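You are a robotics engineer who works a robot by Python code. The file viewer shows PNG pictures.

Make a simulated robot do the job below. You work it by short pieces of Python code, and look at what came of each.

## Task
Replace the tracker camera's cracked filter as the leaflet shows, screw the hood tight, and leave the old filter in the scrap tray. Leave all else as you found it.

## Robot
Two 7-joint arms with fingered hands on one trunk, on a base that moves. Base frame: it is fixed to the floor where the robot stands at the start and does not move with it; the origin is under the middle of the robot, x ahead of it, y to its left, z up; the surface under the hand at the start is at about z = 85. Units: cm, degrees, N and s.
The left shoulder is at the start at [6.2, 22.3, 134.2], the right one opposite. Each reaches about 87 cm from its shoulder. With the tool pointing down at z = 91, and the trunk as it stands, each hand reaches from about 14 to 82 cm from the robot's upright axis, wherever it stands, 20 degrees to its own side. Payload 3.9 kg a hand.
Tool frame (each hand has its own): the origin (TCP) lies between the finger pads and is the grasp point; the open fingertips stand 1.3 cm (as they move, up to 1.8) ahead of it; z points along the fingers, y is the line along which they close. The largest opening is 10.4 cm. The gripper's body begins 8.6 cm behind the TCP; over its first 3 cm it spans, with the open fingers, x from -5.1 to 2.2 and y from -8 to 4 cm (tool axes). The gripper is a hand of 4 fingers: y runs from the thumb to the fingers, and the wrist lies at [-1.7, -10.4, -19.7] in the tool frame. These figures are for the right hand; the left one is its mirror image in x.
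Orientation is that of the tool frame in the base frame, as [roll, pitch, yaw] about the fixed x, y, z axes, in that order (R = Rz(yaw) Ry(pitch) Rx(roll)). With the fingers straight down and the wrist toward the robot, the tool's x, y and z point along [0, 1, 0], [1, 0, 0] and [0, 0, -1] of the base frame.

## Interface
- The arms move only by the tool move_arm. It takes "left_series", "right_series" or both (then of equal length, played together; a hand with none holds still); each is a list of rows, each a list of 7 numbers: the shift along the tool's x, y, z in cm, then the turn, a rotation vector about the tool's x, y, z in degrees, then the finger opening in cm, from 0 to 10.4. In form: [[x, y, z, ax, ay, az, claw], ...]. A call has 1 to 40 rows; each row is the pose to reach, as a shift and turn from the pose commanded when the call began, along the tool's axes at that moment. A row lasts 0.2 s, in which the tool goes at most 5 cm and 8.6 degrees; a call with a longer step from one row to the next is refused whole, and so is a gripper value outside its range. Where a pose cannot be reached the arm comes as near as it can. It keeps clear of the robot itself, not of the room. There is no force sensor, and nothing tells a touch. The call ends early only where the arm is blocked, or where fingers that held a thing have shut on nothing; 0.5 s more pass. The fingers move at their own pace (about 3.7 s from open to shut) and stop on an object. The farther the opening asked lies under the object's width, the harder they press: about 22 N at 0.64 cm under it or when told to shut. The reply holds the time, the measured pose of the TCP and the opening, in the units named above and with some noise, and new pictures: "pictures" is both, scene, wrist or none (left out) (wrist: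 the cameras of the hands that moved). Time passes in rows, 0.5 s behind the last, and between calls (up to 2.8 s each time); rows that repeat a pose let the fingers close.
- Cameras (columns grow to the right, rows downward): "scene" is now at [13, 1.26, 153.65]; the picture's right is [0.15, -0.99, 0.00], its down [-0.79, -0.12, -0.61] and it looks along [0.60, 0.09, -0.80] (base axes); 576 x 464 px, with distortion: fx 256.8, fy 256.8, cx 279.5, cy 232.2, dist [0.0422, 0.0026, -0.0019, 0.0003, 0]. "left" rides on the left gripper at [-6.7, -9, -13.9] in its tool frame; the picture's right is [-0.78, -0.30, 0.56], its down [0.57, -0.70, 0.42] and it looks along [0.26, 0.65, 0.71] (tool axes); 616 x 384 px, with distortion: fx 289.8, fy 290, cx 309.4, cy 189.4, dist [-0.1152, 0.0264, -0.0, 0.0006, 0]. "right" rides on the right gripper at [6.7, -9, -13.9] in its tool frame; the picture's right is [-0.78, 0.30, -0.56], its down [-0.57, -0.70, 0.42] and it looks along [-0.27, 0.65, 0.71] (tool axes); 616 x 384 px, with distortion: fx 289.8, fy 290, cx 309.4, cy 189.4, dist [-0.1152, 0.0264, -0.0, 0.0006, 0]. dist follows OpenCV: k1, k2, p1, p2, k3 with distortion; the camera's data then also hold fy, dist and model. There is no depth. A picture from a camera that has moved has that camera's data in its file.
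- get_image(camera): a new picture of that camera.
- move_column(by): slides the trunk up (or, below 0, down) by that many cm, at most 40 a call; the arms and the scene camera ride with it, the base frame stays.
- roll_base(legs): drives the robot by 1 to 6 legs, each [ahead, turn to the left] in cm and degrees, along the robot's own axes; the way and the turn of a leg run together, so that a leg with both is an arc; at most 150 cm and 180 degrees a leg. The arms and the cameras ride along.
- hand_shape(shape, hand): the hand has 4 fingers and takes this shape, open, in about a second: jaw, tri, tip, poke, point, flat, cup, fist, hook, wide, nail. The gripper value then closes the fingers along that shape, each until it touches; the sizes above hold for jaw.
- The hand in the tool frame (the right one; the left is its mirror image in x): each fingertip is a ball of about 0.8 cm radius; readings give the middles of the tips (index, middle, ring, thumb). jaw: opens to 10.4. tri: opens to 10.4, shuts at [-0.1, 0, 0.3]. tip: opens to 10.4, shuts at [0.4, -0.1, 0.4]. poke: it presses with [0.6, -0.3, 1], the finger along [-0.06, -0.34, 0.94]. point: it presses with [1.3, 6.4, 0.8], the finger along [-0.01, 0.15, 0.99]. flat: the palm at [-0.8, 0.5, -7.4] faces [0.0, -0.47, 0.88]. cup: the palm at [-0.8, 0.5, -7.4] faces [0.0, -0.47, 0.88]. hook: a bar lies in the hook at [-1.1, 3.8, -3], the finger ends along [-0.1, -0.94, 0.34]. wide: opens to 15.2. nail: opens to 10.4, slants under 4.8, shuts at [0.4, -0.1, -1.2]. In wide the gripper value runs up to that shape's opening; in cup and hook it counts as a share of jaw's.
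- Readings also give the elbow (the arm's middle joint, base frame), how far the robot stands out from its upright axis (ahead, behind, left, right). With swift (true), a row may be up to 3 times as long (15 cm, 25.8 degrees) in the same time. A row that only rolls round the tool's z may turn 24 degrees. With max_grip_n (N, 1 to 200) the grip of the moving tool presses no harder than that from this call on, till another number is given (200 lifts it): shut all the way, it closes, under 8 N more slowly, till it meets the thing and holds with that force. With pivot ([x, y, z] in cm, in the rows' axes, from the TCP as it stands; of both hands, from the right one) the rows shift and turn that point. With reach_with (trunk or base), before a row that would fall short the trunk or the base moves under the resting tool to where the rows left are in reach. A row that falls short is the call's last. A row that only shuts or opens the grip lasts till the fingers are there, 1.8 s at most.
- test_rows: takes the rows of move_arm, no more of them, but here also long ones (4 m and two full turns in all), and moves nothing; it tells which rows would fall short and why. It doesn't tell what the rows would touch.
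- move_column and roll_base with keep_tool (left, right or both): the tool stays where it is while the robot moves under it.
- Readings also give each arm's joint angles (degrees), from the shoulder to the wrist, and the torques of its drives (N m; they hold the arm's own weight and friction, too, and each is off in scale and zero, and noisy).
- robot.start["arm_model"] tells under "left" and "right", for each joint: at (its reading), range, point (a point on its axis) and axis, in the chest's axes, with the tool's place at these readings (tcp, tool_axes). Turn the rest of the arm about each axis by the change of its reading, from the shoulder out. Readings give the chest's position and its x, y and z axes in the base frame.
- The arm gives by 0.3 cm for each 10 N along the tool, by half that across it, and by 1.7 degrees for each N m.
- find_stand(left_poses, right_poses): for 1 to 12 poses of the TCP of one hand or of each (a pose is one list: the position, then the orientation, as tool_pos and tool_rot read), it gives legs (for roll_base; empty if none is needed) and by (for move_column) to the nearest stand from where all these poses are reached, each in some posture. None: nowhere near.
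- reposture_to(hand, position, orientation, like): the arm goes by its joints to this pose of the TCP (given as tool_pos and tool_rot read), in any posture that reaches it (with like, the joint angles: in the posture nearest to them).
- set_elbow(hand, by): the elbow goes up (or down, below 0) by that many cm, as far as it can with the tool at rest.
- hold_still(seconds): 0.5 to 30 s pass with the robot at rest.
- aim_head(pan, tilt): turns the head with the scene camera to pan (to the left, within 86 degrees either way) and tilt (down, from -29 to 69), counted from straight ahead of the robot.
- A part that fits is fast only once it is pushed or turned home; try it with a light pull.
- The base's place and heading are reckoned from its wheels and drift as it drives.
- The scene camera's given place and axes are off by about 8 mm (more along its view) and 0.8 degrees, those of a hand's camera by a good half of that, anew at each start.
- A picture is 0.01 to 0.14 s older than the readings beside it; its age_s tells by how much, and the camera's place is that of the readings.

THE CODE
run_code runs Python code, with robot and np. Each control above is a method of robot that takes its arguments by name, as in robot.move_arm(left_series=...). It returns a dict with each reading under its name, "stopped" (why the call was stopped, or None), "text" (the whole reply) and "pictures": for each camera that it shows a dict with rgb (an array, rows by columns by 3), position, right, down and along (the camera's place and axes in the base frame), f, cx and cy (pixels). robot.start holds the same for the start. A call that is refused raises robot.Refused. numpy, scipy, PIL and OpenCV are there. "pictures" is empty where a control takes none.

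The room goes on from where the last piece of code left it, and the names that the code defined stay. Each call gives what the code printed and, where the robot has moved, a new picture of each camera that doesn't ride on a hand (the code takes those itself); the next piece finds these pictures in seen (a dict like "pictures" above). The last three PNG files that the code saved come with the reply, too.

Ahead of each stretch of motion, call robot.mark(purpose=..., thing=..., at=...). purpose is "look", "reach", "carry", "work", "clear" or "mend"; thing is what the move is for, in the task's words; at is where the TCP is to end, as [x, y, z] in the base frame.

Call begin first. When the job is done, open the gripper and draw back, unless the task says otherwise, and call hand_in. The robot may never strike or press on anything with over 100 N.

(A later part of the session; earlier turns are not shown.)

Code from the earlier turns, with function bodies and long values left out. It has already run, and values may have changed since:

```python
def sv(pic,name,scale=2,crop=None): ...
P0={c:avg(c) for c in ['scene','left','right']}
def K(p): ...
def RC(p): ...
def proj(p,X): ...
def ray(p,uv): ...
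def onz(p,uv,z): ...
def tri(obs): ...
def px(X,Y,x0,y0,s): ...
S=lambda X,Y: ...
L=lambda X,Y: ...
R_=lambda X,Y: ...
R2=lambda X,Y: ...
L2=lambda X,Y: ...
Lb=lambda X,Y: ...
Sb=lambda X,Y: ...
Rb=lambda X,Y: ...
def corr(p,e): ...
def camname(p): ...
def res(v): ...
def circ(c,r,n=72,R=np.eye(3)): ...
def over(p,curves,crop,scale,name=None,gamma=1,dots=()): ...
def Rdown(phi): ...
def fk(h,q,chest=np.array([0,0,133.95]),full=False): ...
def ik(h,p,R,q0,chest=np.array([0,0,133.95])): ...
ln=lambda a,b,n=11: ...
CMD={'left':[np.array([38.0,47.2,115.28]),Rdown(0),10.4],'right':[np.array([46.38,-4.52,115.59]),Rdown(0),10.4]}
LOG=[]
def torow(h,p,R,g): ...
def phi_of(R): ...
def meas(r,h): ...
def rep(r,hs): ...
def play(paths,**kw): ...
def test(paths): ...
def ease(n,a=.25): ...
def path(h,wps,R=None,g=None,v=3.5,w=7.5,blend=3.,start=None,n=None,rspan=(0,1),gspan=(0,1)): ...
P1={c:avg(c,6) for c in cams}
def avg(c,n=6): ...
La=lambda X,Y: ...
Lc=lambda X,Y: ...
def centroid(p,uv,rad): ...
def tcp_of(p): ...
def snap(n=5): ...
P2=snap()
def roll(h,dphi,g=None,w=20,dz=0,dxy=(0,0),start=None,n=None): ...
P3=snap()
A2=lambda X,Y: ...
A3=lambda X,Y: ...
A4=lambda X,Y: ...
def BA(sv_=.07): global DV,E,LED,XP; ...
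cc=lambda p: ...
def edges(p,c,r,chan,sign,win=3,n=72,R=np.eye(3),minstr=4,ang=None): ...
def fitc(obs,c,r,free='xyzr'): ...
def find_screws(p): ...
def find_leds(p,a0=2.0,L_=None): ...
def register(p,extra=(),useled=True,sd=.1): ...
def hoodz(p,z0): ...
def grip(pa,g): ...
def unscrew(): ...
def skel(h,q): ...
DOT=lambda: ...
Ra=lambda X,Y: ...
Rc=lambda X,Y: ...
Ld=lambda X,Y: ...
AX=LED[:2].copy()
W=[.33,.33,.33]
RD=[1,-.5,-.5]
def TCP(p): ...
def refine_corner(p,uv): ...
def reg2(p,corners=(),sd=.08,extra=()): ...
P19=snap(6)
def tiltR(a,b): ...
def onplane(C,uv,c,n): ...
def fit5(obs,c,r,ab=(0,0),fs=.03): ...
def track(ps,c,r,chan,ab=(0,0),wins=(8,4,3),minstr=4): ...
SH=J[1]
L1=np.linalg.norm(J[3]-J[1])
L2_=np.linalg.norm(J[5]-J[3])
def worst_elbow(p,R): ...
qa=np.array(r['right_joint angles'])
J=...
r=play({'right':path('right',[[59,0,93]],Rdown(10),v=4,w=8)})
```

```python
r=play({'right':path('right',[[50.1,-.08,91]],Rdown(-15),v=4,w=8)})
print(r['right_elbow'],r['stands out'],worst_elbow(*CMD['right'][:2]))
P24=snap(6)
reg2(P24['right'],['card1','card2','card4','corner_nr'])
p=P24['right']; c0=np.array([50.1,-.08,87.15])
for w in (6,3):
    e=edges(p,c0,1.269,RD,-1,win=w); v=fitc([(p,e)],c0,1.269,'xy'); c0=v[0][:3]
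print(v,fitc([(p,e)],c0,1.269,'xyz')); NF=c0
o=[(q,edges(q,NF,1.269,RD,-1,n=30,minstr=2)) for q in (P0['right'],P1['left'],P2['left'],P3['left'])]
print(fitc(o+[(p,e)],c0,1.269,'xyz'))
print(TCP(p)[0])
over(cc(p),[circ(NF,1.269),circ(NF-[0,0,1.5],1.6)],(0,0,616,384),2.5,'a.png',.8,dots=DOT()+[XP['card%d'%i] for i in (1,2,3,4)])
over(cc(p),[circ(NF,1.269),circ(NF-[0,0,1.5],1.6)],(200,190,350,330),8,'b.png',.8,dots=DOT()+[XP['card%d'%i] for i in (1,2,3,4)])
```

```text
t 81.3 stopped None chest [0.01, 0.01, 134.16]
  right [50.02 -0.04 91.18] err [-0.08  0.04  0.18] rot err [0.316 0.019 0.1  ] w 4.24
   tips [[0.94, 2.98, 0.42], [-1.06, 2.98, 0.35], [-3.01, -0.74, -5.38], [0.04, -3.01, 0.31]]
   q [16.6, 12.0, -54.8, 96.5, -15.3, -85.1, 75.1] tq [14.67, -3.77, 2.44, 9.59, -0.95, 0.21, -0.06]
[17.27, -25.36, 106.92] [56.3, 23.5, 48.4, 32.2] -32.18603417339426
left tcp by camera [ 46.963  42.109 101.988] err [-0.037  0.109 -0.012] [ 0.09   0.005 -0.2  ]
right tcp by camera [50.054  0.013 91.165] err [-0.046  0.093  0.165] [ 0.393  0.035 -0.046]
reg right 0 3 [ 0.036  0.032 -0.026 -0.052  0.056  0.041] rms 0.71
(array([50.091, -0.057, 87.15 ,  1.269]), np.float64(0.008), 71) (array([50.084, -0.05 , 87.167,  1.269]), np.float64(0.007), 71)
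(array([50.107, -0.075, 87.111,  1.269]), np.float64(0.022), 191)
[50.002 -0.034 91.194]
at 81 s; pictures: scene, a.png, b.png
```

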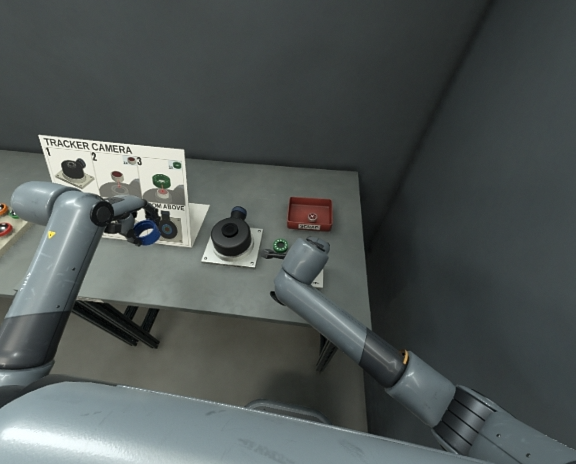

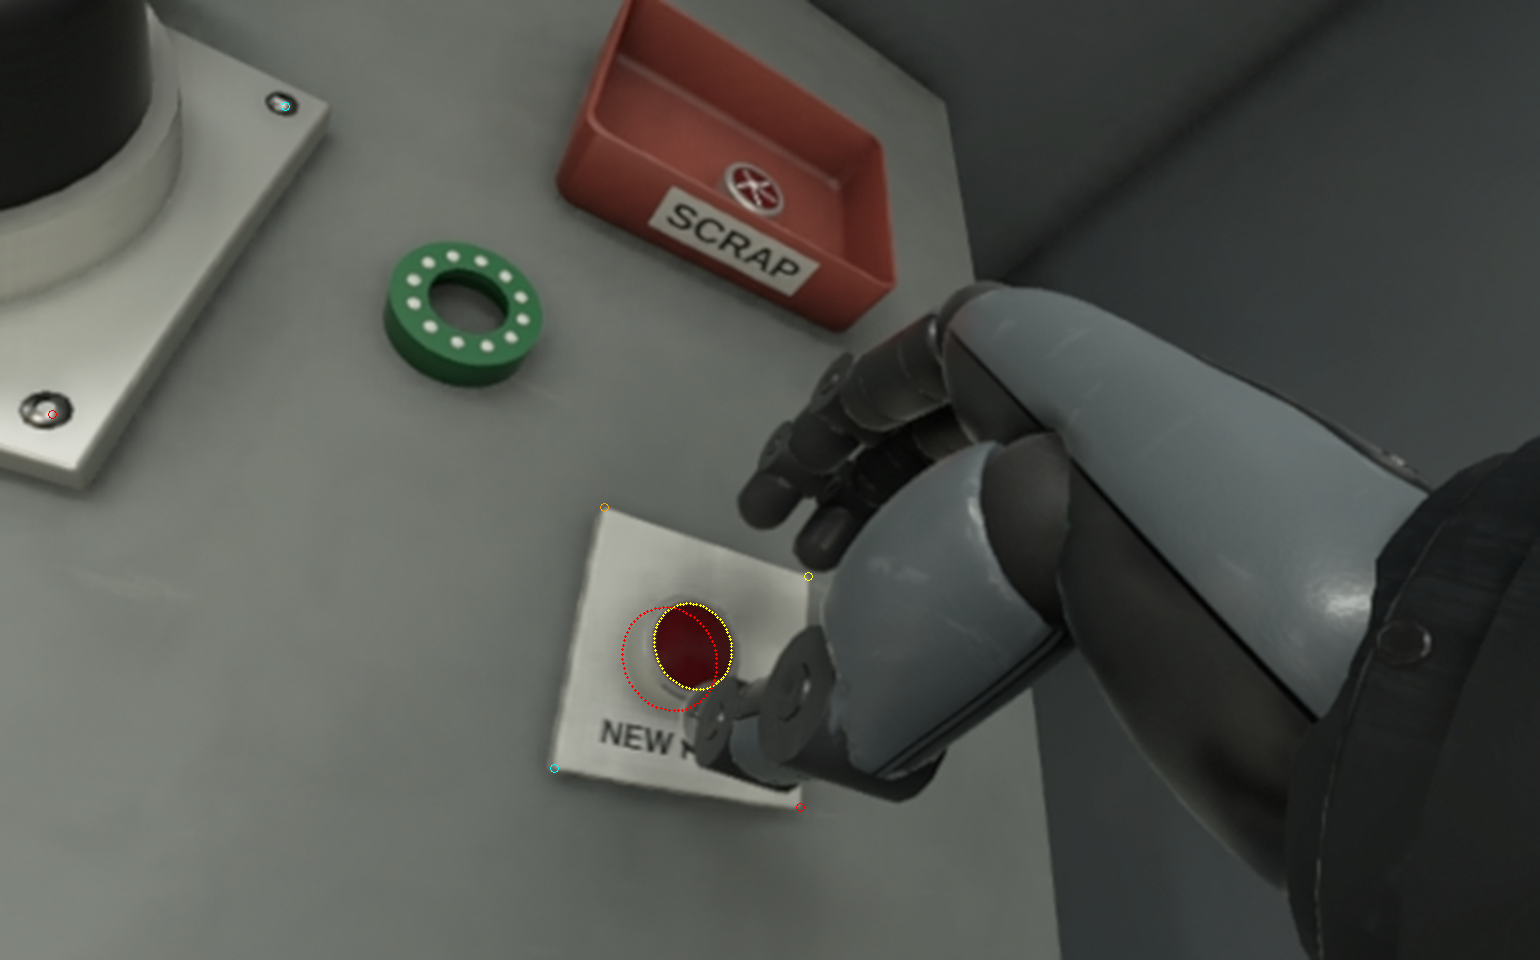

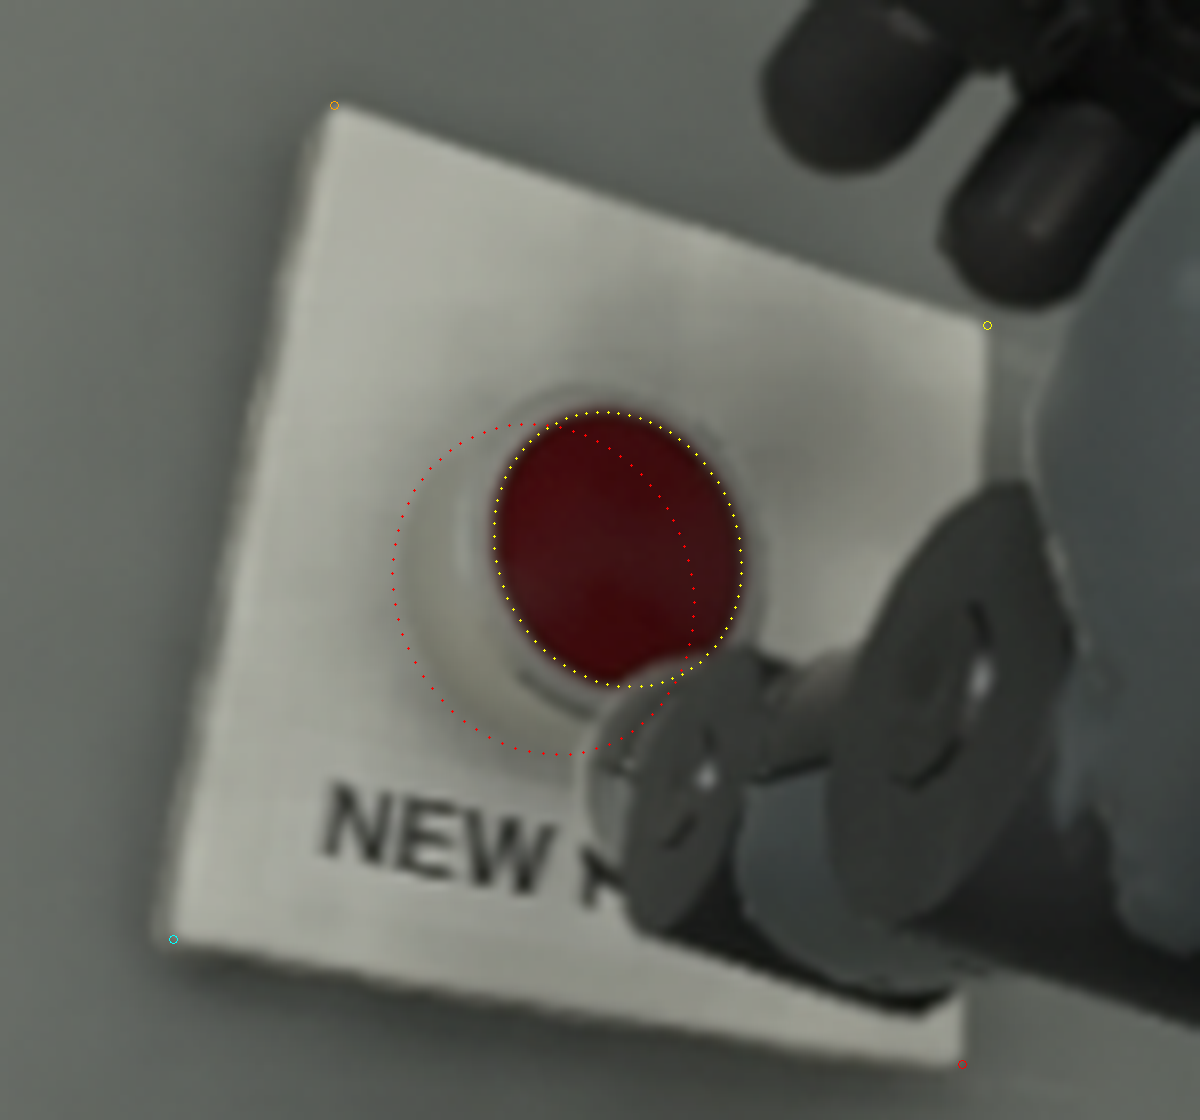

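```python
pa=grip(path('right',[[50.1,0.0,87.0]],g=3.7,v=1.4),1.3)
r=play({'right':pa},max_grip_n=7); print(r['right_elbow'],r['stands out'])
P25=snap(6); p=P25['right']; reg2(p,['card1','card4'])
v=track([p],NF,1.269,RD); T,R=TCP(p); print(T,R.T@(v[:3]-T),R.T@tiltR(*v[3:])[:,2])
def fcirc(v):
    Rf=tiltR(*v[3:]); return [circ(v[:3],1.269,R=Rf),circ(v[:3]-1.42*Rf[:,2],1.6,R=Rf)]
over(cc(p),fcirc(v),(220,170,360,320),8,'b.png',.7)
```

```text
t 83.4 stopped None chest [0.0, 0.01, 134.16]
  right [50.2   0.06 87.1 ] err [0.1  0.06 0.1 ] rot err [0.245 0.142 0.2  ] w 2.66
   tips [[0.88, 2.04, 0.38], [-1.17, 2.08, 0.37], [-3.0, -0.63, -5.97], [-0.02, -2.16, 0.31]]
   q [15.9, 11.4, -56.0, 89.9, -16.6, -79.2, 77.9] tq [13.6, -3.46, 1.86, 9.37, -0.95, 0.14, -0.08]
[16.81, -24.93, 106.64] [55.9, 23.5, 48.4, 32.2]
left tcp by camera [ 46.953  42.119 101.979] err [-0.047  0.119 -0.021] [ 0.085 -0.    -0.195]
right tcp by camera [50.163 -0.031 87.103] err [ 0.063 -0.031  0.103] [ 0.222 -0.057 -0.068]
reg right 0 2 [-0.033  0.014 -0.102  0.01  -0.043 -0.045] rms 0.37
fit [50.154 -0.029 87.325  0.349  0.314] 0.006 64
[50.094  0.043 87.147] [-0.054  0.077 -0.179] [-0.     0.006 -1.   ]
at 83 s; pictures: scene, b.png
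```

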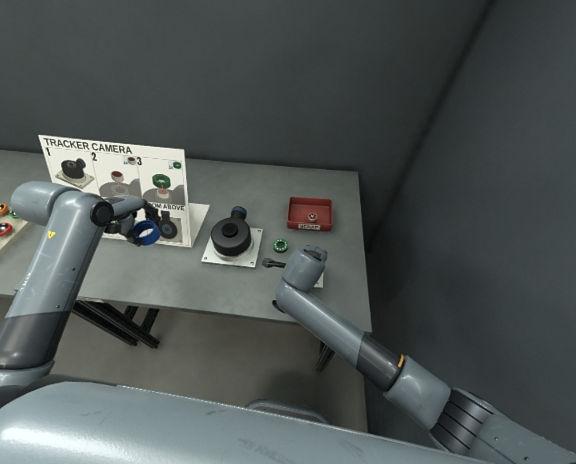

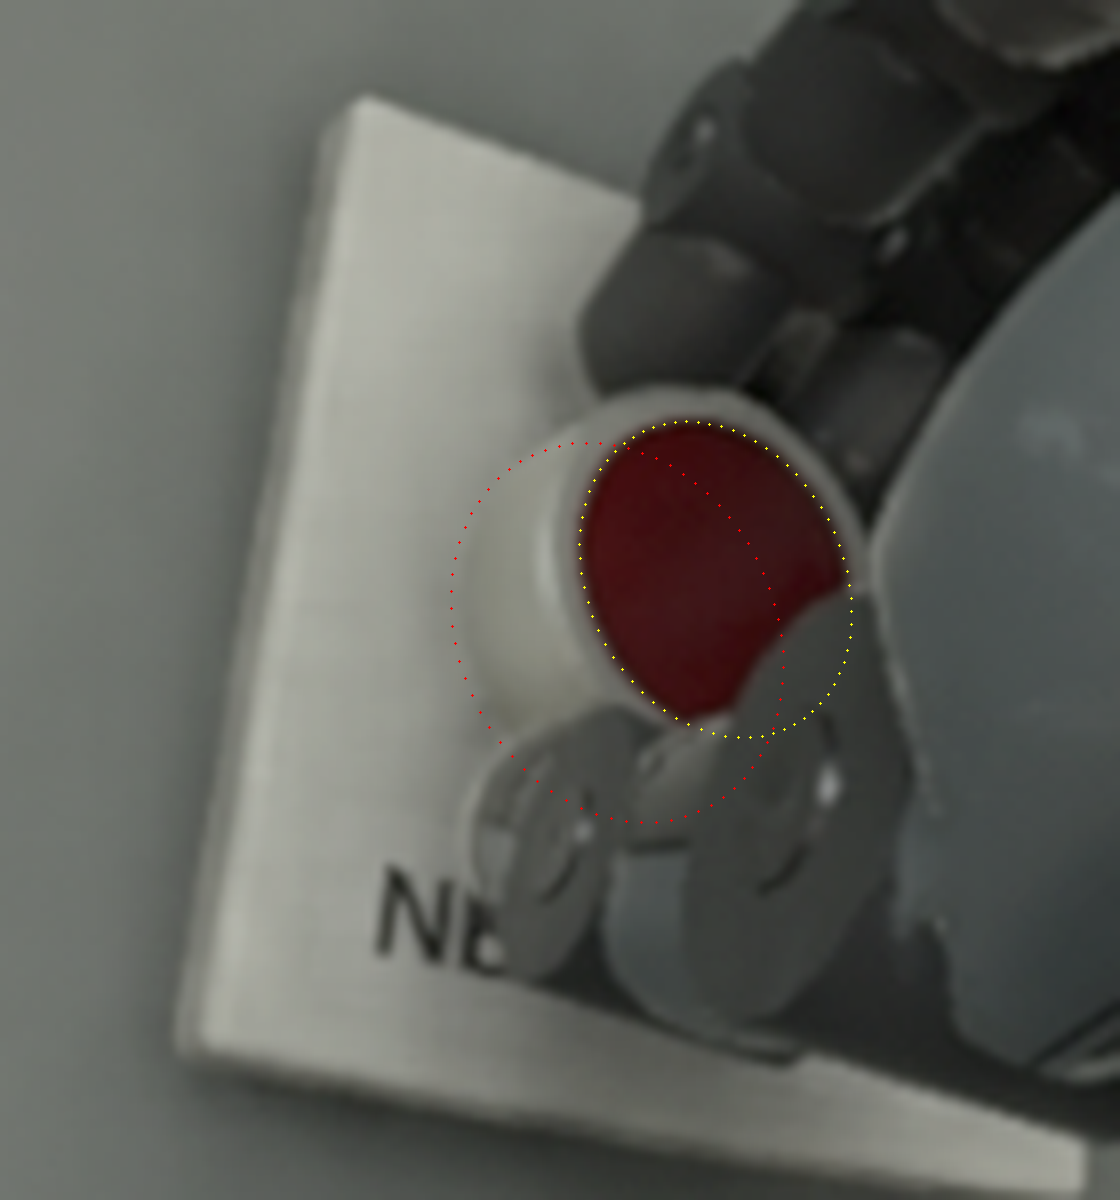

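```python
robot.mark(purpose='carry',thing='new filter',at=[56.95,24.2,95.3])
pa=path('right',[[50.2,0.2,89.5],[54,12,98.5],[56.9,24.15,98.5],[56.9,24.15,96.5]],Rdown(40),v=3.5,w=7.5,blend=3,rspan=(.15,.88))
print(len(pa),np.round([worst_elbow(a,b) for a,b,_ in pa],1))
t_=test({'right':pa}); assert 'every row' in t_['text']
r=play({'right':pa}); print(r['right_elbow'],r['stands out'])
def look(n=6):
    D=snap(n); reg2(D['left'],['corner_nl','corner_nr','leafcorner']); reg2(D['right'],['corner_nl','leafbase','leafcorner','corner_fl']); return D
P26=look()
T,R=TCP(P26['right'])
v=track([P26['left'],P26['right']],T+R@[-.05,.08,-.1],1.269,RD); print(T,R.T@(v[:3]-T),R.T@tiltR(*v[3:])[:,2],'bottom',v[:3]-1.45*tiltR(*v[3:])[:,2])
def foot(D):
    o=[(D['right'],edges(D['right'],[*AX,93.0],2.44,W,1,ang=(110,200),n=30,minstr=2)),(D['left'],edges(D['left'],[*AX,93.0],2.44,W,1,ang=(70,230),n=30,minstr=2))]
    print('mount foot',fitc(o,[*AX,93.0],2.44,'xy'),[fitc([q],[*AX,93.0],2.44,'xy')[0][:2] for q in o])
foot(P26); foot(P19)
over(cc(P26['right']),fcirc(v)+[circ([*AX,94.2],1.75)],(220,170,360,320),8,'b.png',.6)
over(cc(P26['left']),fcirc(v)+[circ([*AX,94.2],1.75)],(360,0,540,110),8,'c.png',.5)
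```

```text
13 [-31.4 -31.1 -29.9 -29.2 -28.3 -27.4 -26.1 -24.2 -22.  -19.5 -16.7 -14.9 -14.6]
every row is in reach
right fingertips at the last pose, as now bent (base frame): [[57.9, 26.1, 96.2], [59.2, 24.7, 96.2], [58.3, 21.4, 102.6], [55.2, 22.8, 96.3]]
t 86.5 stopped None chest [0.0, -0.01, 134.22]
  right [56.95 24.08 96.59] err [ 0.05 -0.07  0.09] rot err [-0.153 -0.129  0.   ] w 2.63
   tips [[0.89, 2.13, 0.41], [-1.17, 2.08, 0.37], [-2.97, -0.35, -6.36], [0.03, -2.16, 0.18]]
   q [60.0, -2.9, -70.5, 60.5, 31.5, -53.0, 41.7] tq [20.72, -1.26, 4.52, 6.43, -0.9, 0.74, 0.03]
[31.92, -13.62, 119.95] [62.9, 23.5, 48.4, 29.6]
left tcp by camera [ 46.955  42.102 101.991] err [-0.045  0.102 -0.009] [ 0.104 -0.001 -0.205]
right tcp by camera [56.966 24.153 96.573] err [0.066 0.003 0.073] [-0.039 -0.069 -0.014]
reg left 2 5 [-0.036 -0.094 -0.024  0.077 -0.021 -0.009] rms 0.17
reg right 1 5 [-0.02   0.001 -0.031 -0.105  0.02   0.077] rms 0.27
fit [57.102 24.149 96.662 -0.892  1.653] 0.012 146
[56.922 24.123 96.575] [-0.096  0.155 -0.086] [-0.008  0.032 -0.999] bottom [57.06  24.126 95.213]
mount foot (array([56.964, 24.156, 93.   ,  2.44 ]), np.float64(0.013), 56) [array([56.969, 24.148]), array([56.951, 24.163])]
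mount foot (array([56.977, 24.159, 93.   ,  2.44 ]), np.float64(0.01), 60) [array([56.981, 24.163]), array([56.972, 24.158])]
at 86 s; pictures: scene, b.png, c.png
```

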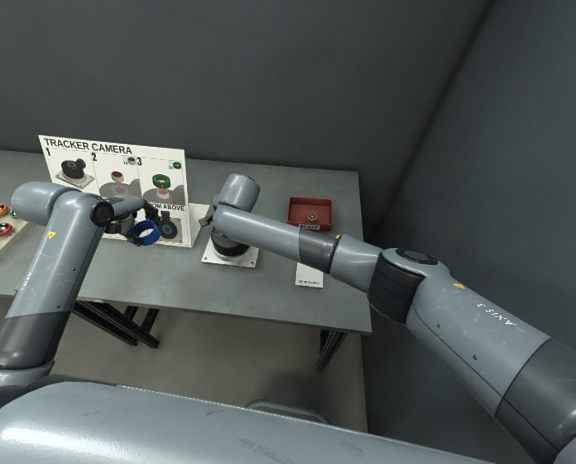

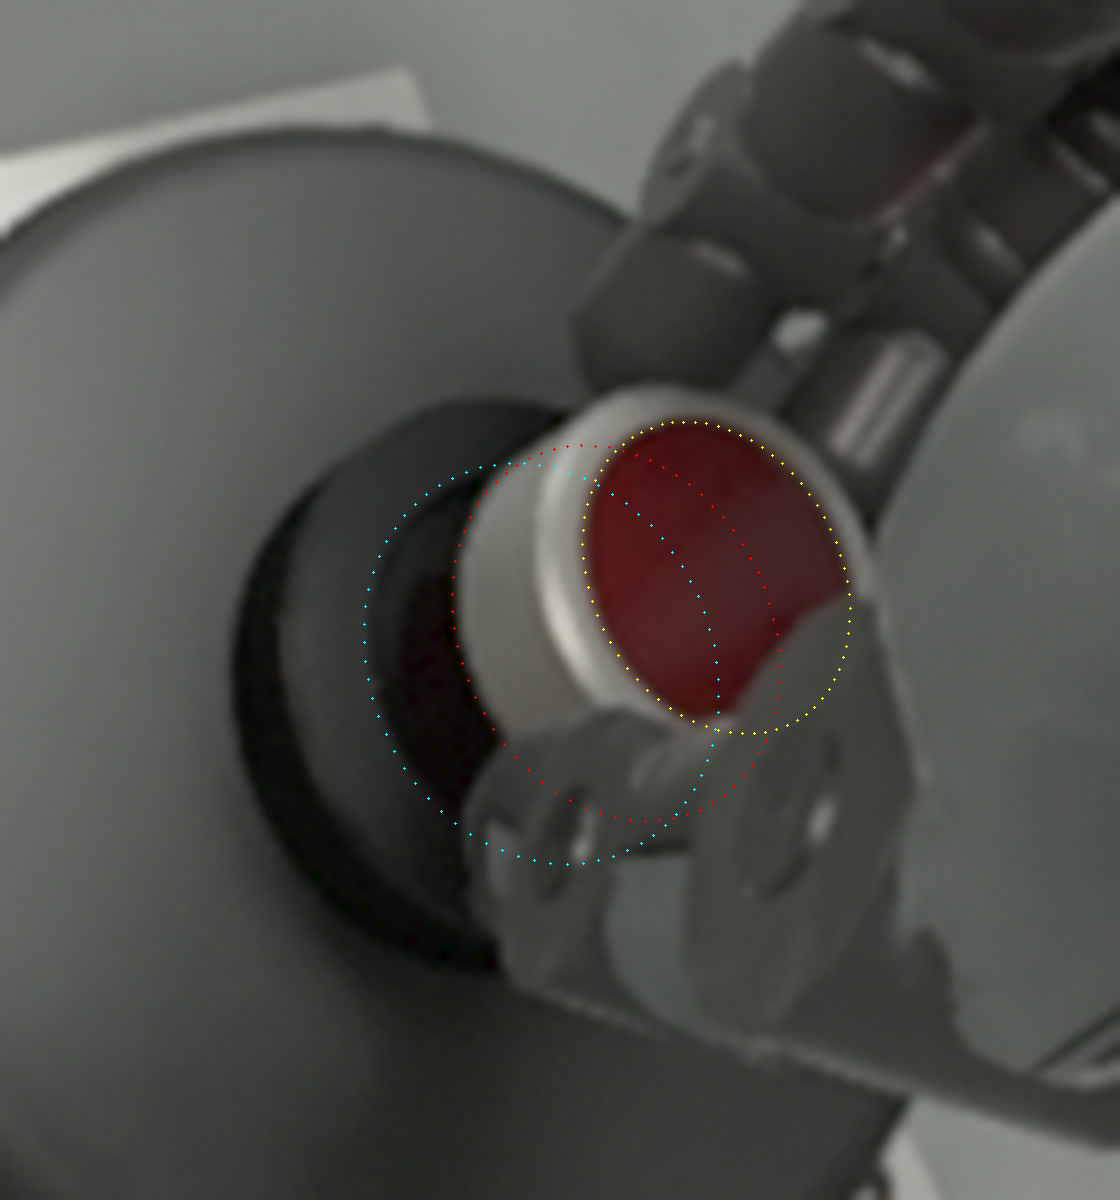

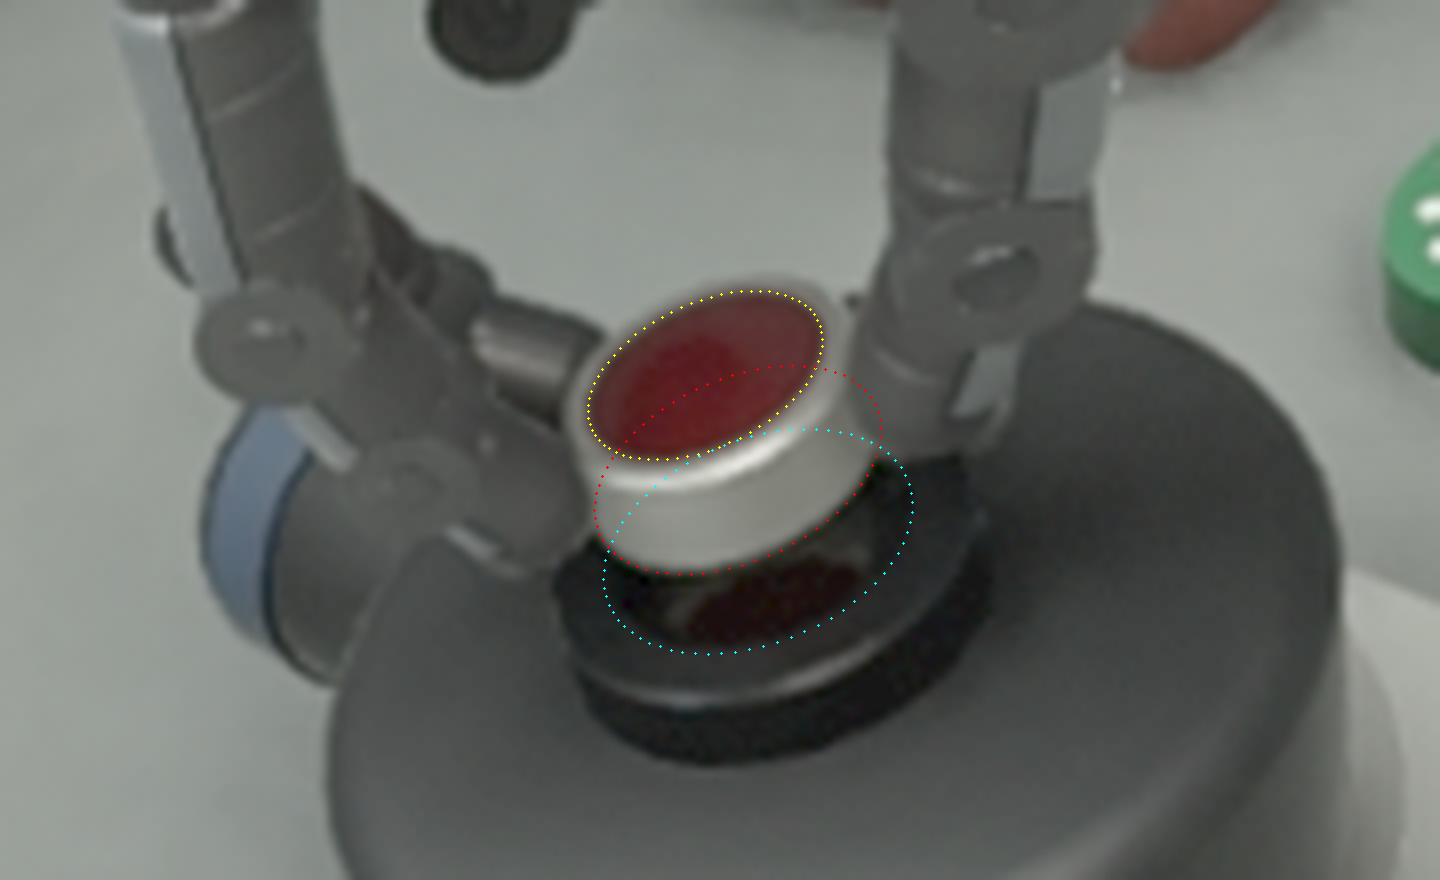

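```python
def align(h,T,pt,ab,target,frac=1.):
    # commanded pose that takes the held point pt to target and takes out the tilt ab
    Q=tiltR(*(-frac*np.array(ab))); Tn=np.array(target)-Q@(pt-T)
    return CMD[h][0]+(Tn-T),Q@CMD[h][1]
SEAT=np.array([56.96,24.175])
pn,Rn=align('right',T,v[:3]-1.45*tiltR(*v[3:])[:,2],v[3:],[*SEAT,94.33],.9); print(pn)
r=play({'right':path('right',[pn],Rn,n=3)})
P27=look(); T,R=TCP(P27['right'])
v=track([P27['left'],P27['right']],T+R@[-.1,.15,-.09],1.269,RD); print(T,R.T@(v[:3]-T),'bottom',v[:3]-1.45*tiltR(*v[3:])[:,2]); foot(P27)
over(cc(P27['right']),fcirc(v)+[circ([*SEAT,94.2],1.75)],(220,170,360,320),6,'b.png',.6)
over(cc(P27['left']),fcirc(v)+[circ([*SEAT,94.2],1.75)],(360,0,540,110),8,'c.png',.5)
```

```text
[56.764 24.179 95.613]
t 87.5 stopped None chest [0.06, 0.03, 133.96]
  right [56.86 24.2  95.63] err [0.096 0.021 0.017] rot err [-0.004  0.069  0.005] w 2.64
   tips [[0.89, 2.13, 0.41], [-1.17, 2.08, 0.37], [-2.97, -0.46, -6.31], [0.0, -2.13, 0.34]]
   q [60.7, -1.1, -74.8, 61.8, 31.1, -50.0, 46.0] tq [21.23, -1.16, 4.76, 5.72, -0.93, 0.74, -0.02]
left tcp by camera [ 46.962  42.134 101.976] err [-0.038  0.134 -0.024] [ 0.061  0.004 -0.192]
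right tcp by camera [56.77  24.321 95.679] err [0.005 0.142 0.066] [-0.043  0.031  0.013]
reg left 2 5 [-0.024 -0.099 -0.027  0.058 -0.026 -0.03 ] rms 0.17
reg right 1 4 [ 0.005  0.107 -0.028 -0.189  0.03   0.023] rms 0.31
fit [56.861 24.182 95.783  0.161  0.206] 0.011 145
[56.725 24.161 95.641] [-0.072  0.121 -0.138] bottom [56.856 24.186 94.333]
mount foot (array([56.96 , 24.162, 93.   ,  2.44 ]), np.float64(0.01), 56) [array([56.963, 24.169]), array([56.955, 24.157])]
at 87 s; pictures: scene, b.png, c.png
```

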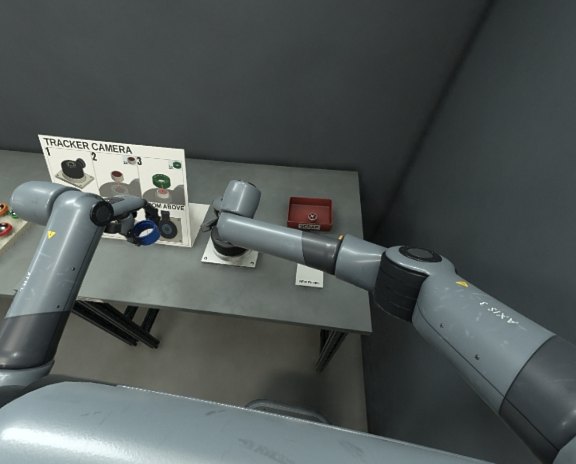

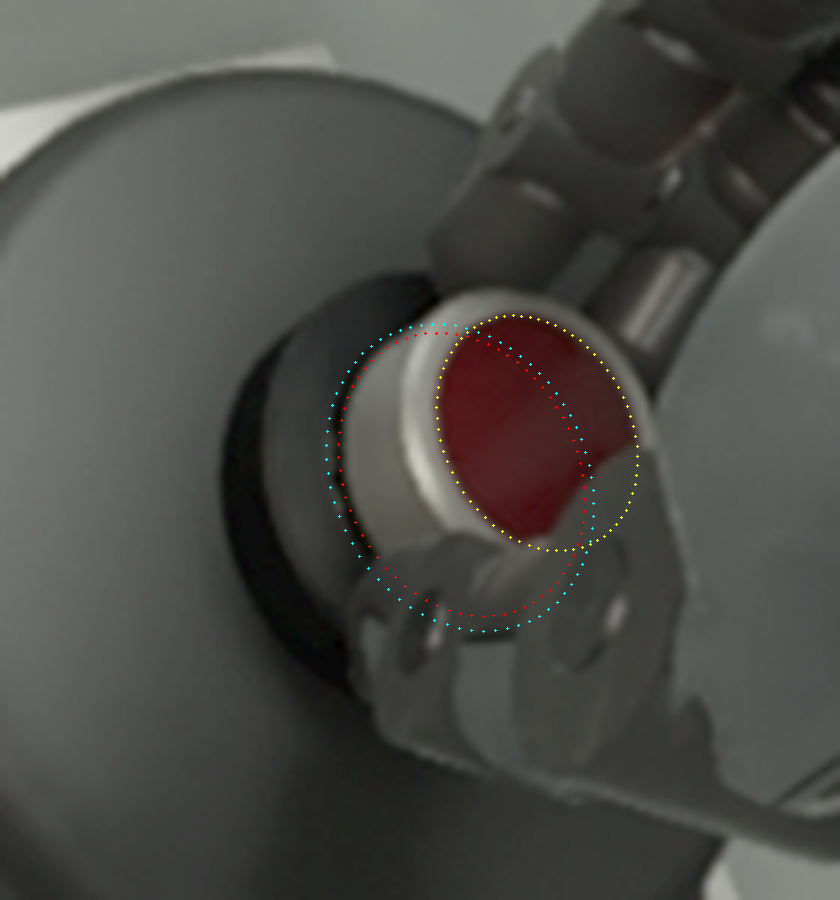

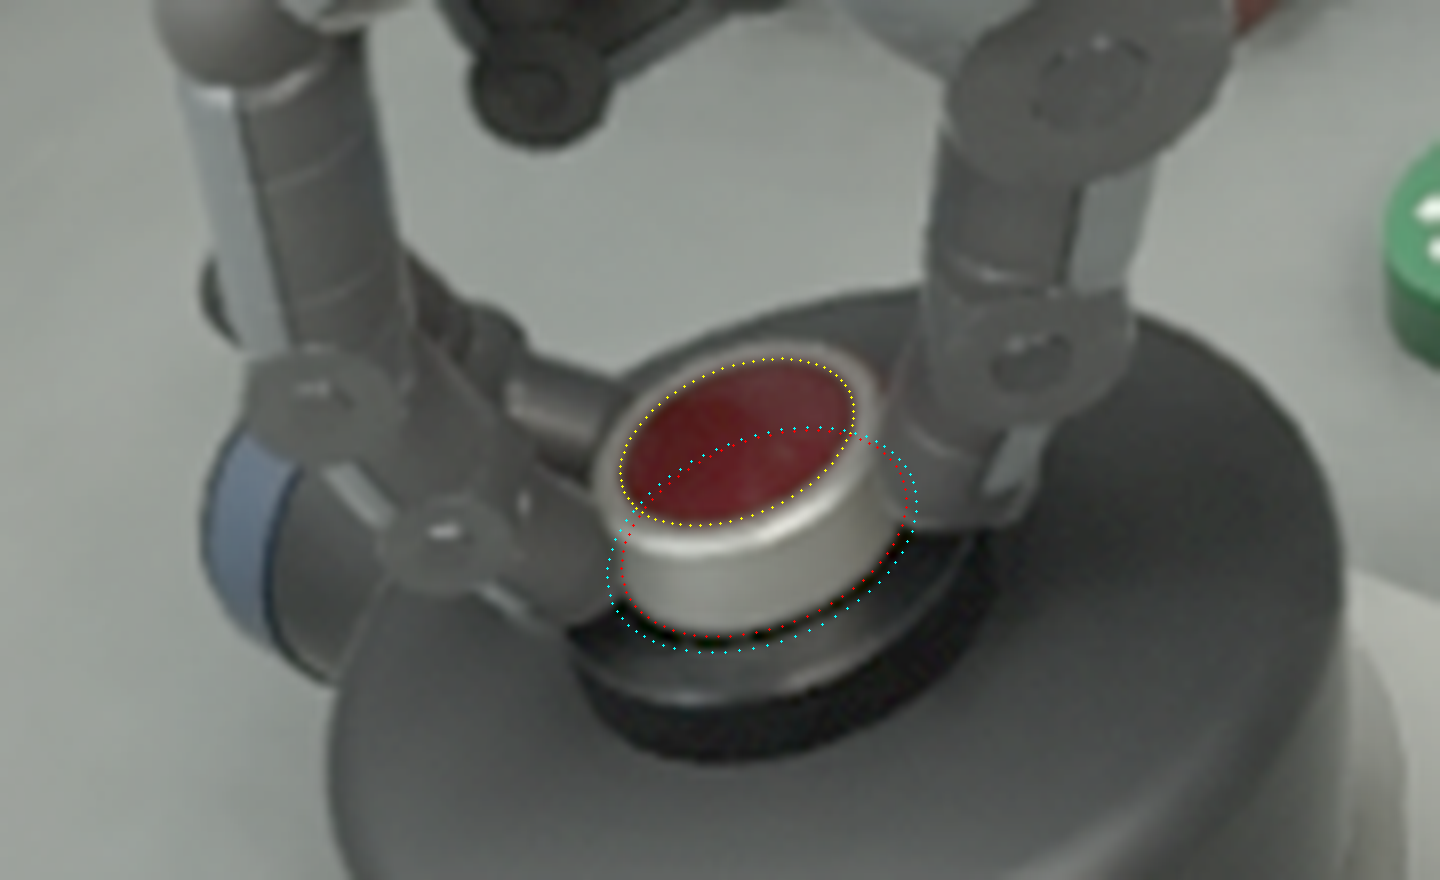

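```python
p0,R0,g0=CMD['right']
r=play({'right':[(p0+[.07,0,-.15],R0,g0),(p0+[.08,0,-.35],R0,g0),(p0+[.08,0,-.5],R0,g0)]})
P28=look(); T,R=TCP(P28['right'])
v=track([P28['left'],P28['right']],T+R@[-.1,.15,-.09],1.269,RD); print(T,R.T@(v[:3]-T),'bottom',v[:3]-1.45*tiltR(*v[3:])[:,2]); foot(P28)
over(cc(P28['right']),fcirc(v)+[circ([*SEAT,94.2],1.75)],(220,170,360,320),6,'b.png',.6)
over(cc(P28['left']),fcirc(v)+[circ([*SEAT,94.2],1.75)],(360,0,540,110),8,'c.png',.5)
```

```text
t 88.6 stopped None chest [-0.03, -0.07, 133.94]
  right [56.84 24.27 95.5 ] err [-0.004  0.091  0.387] rot err [ 0.048 -0.149  0.006] w 2.71
   tips [[0.92, 1.91, 0.31], [-1.17, 2.08, 0.37], [-2.94, -0.44, -6.4], [-0.07, -2.09, 0.24]]
   q [60.6, -1.5, -74.9, 60.8, 30.8, -49.2, 46.0] tq [17.83, -0.78, 3.72, 4.74, -0.36, 0.08, -0.01]
left tcp by camera [ 46.918  42.111 101.993] err [-0.082  0.111 -0.007] [ 0.094 -0.018 -0.199]
right tcp by camera [56.927 24.189 95.509] err [0.083 0.01  0.396] [ 0.144 -0.203 -0.118]
reg left 2 5 [-0.034 -0.092 -0.023  0.075 -0.023 -0.014] rms 0.18
reg right 1 4 [-0.101  0.06  -0.015 -0.061 -0.023 -0.003] rms 0.25
fit [57.026 24.166 95.51   1.439  0.21 ] 0.011 147
[56.825 24.161 95.425] [-0.125  0.16  -0.079] bottom [57.021 24.202 94.061]
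mount foot (array([56.967, 24.164, 93.   ,  2.44 ]), np.float64(0.011), 55) [array([56.971, 24.152]), array([56.952, 24.172])]
at 89 s; pictures: scene, b.png, c.png
```

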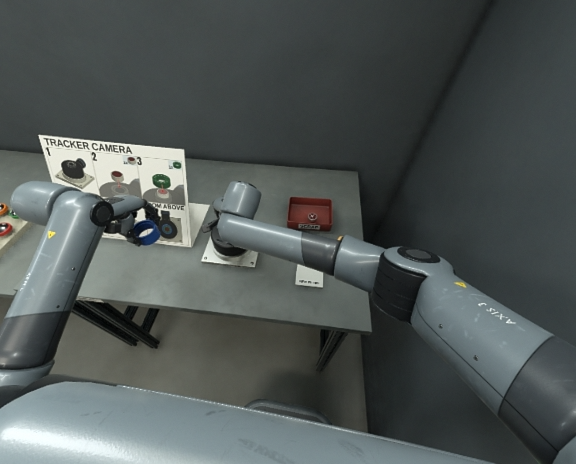

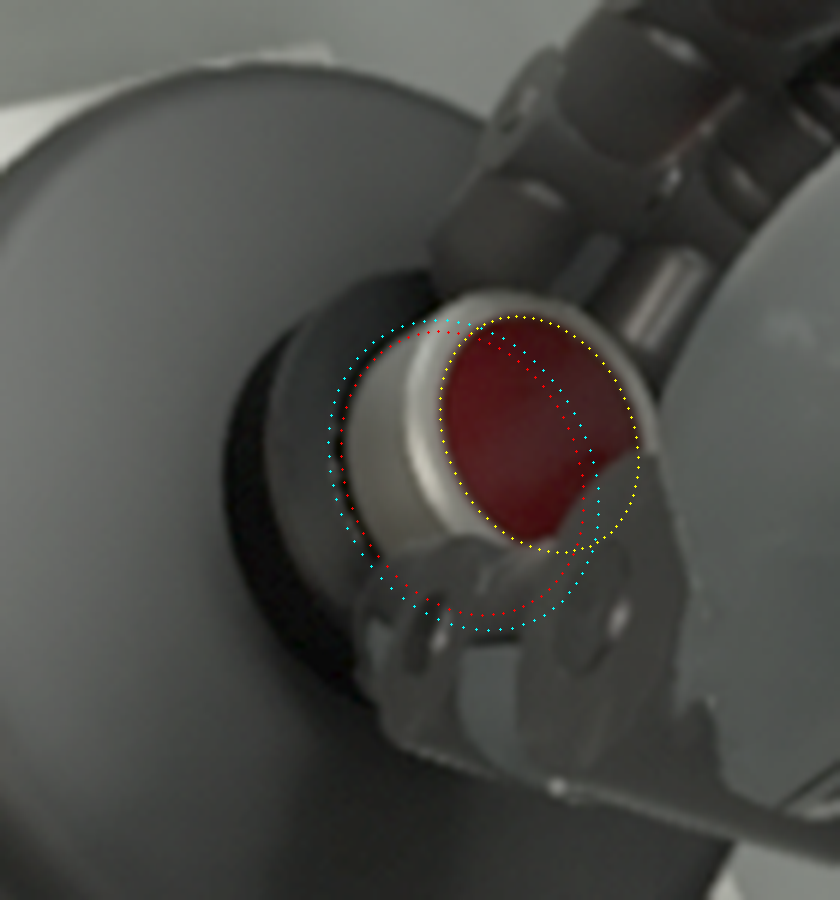

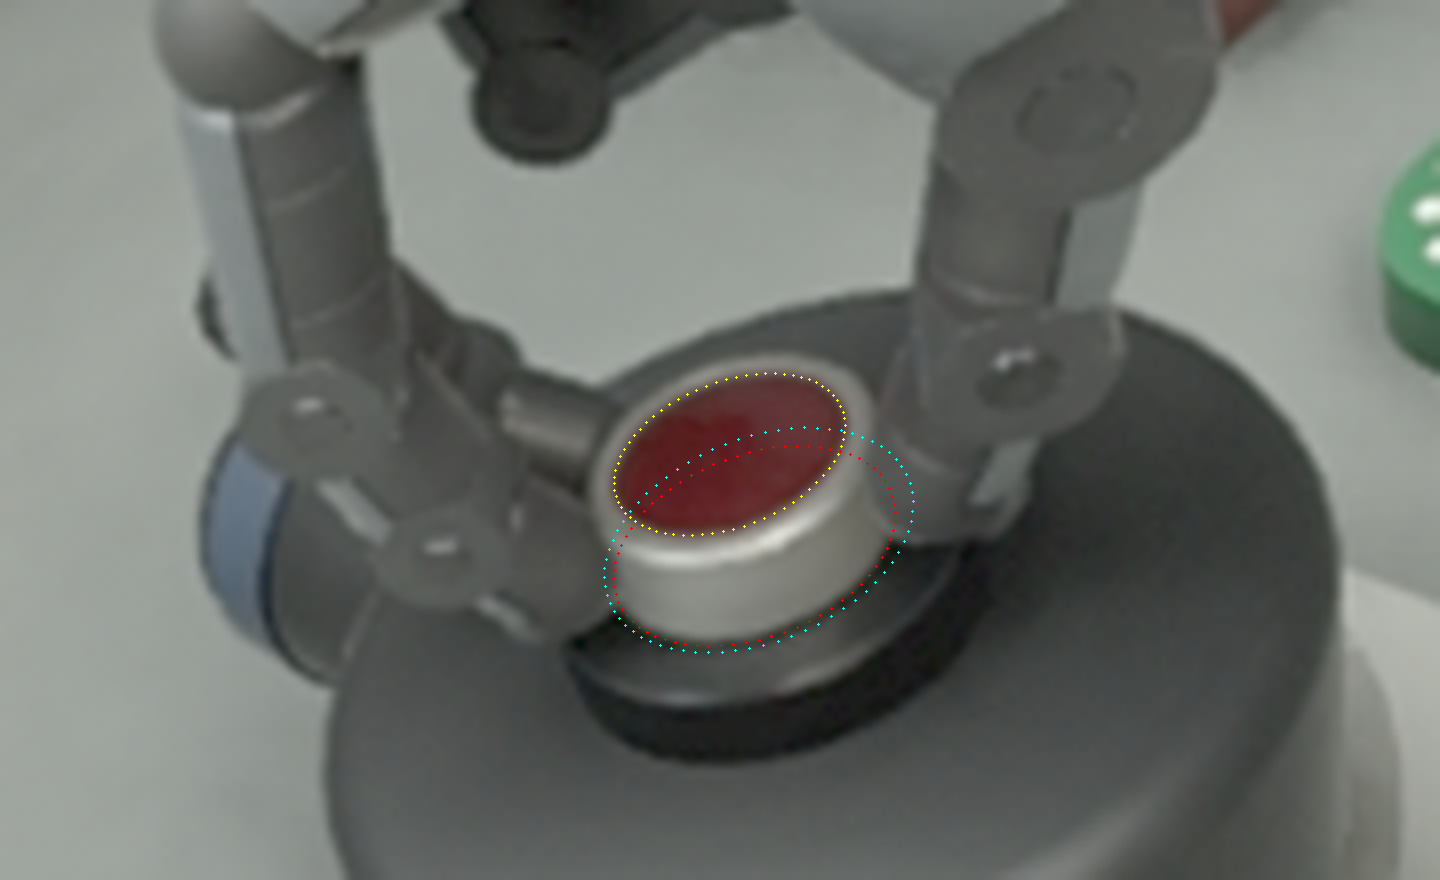

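```python
robot.mark(purpose='clear',thing='new filter',at=[56.8,24.2,99])
p0,R0,g0=CMD['right']
pa=grip([(p0+[-.03,0,.24],R0,g0)],4.0)
r=play({'right':pa})
P29=look(); T,R=TCP(P29['right'])
v=track([P29['left'],P29['right']],[*SEAT,95.3],1.269,RD); print(T,R.T@(v[:3]-T),'bottom',v[:3]-1.45*tiltR(*v[3:])[:,2]); foot(P29)
print('old filter as seated'); v_old=track([P19['left'],P19['right']],[*SEAT,95.3],1.269,RD,wins=(3,3))
over(cc(P29['right']),fcirc(v)+[circ([*SEAT,94.2],1.75)],(220,170,360,320),6,'b.png',.6)
over(cc(P29['left']),fcirc(v)+[circ([*SEAT,94.2],1.75)],(360,0,540,110),8,'c.png',.5)
```

```text
t 90.3 stopped None chest [0.02, -0.05, 133.94]
  right [56.85 24.29 95.47] err [0.036 0.111 0.117] rot err [-0.21   0.158  0.003] w 4.08
   tips [[0.91, 2.85, 0.45], [-1.06, 2.77, 0.4], [-3.03, -0.71, -5.56], [0.07, -2.78, 0.29]]
   q [60.7, -1.6, -74.8, 60.7, 31.2, -49.4, 45.8] tq [21.54, -1.68, 4.46, 5.69, -0.81, 0.62, 0.0]
left tcp by camera [ 46.953  42.119 101.989] err [-0.047  0.119 -0.011] [ 0.085 -0.    -0.195]
right tcp by camera [56.887 24.266 95.42 ] err [0.073 0.087 0.067] [-0.044  0.127 -0.011]
reg left 2 5 [-0.025 -0.093 -0.026  0.079 -0.022  0.001] rms 0.18
reg right 1 4 [-0.002  0.049 -0.032 -0.126  0.029  0.035] rms 0.26
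fit [56.983 24.187 95.264  0.798  1.498] 0.017 166
[56.85  24.177 95.412] [-0.077  0.105  0.151] bottom [56.945 24.208 93.814]
mount foot (array([56.986, 24.157, 93.   ,  2.44 ]), np.float64(0.011), 56) [array([56.995, 24.153]), array([56.954, 24.156])]
old filter as seated
fit [56.968 24.188 95.264  0.384 -0.002] 0.013 174
at 90 s; pictures: scene, b.png, c.png
```

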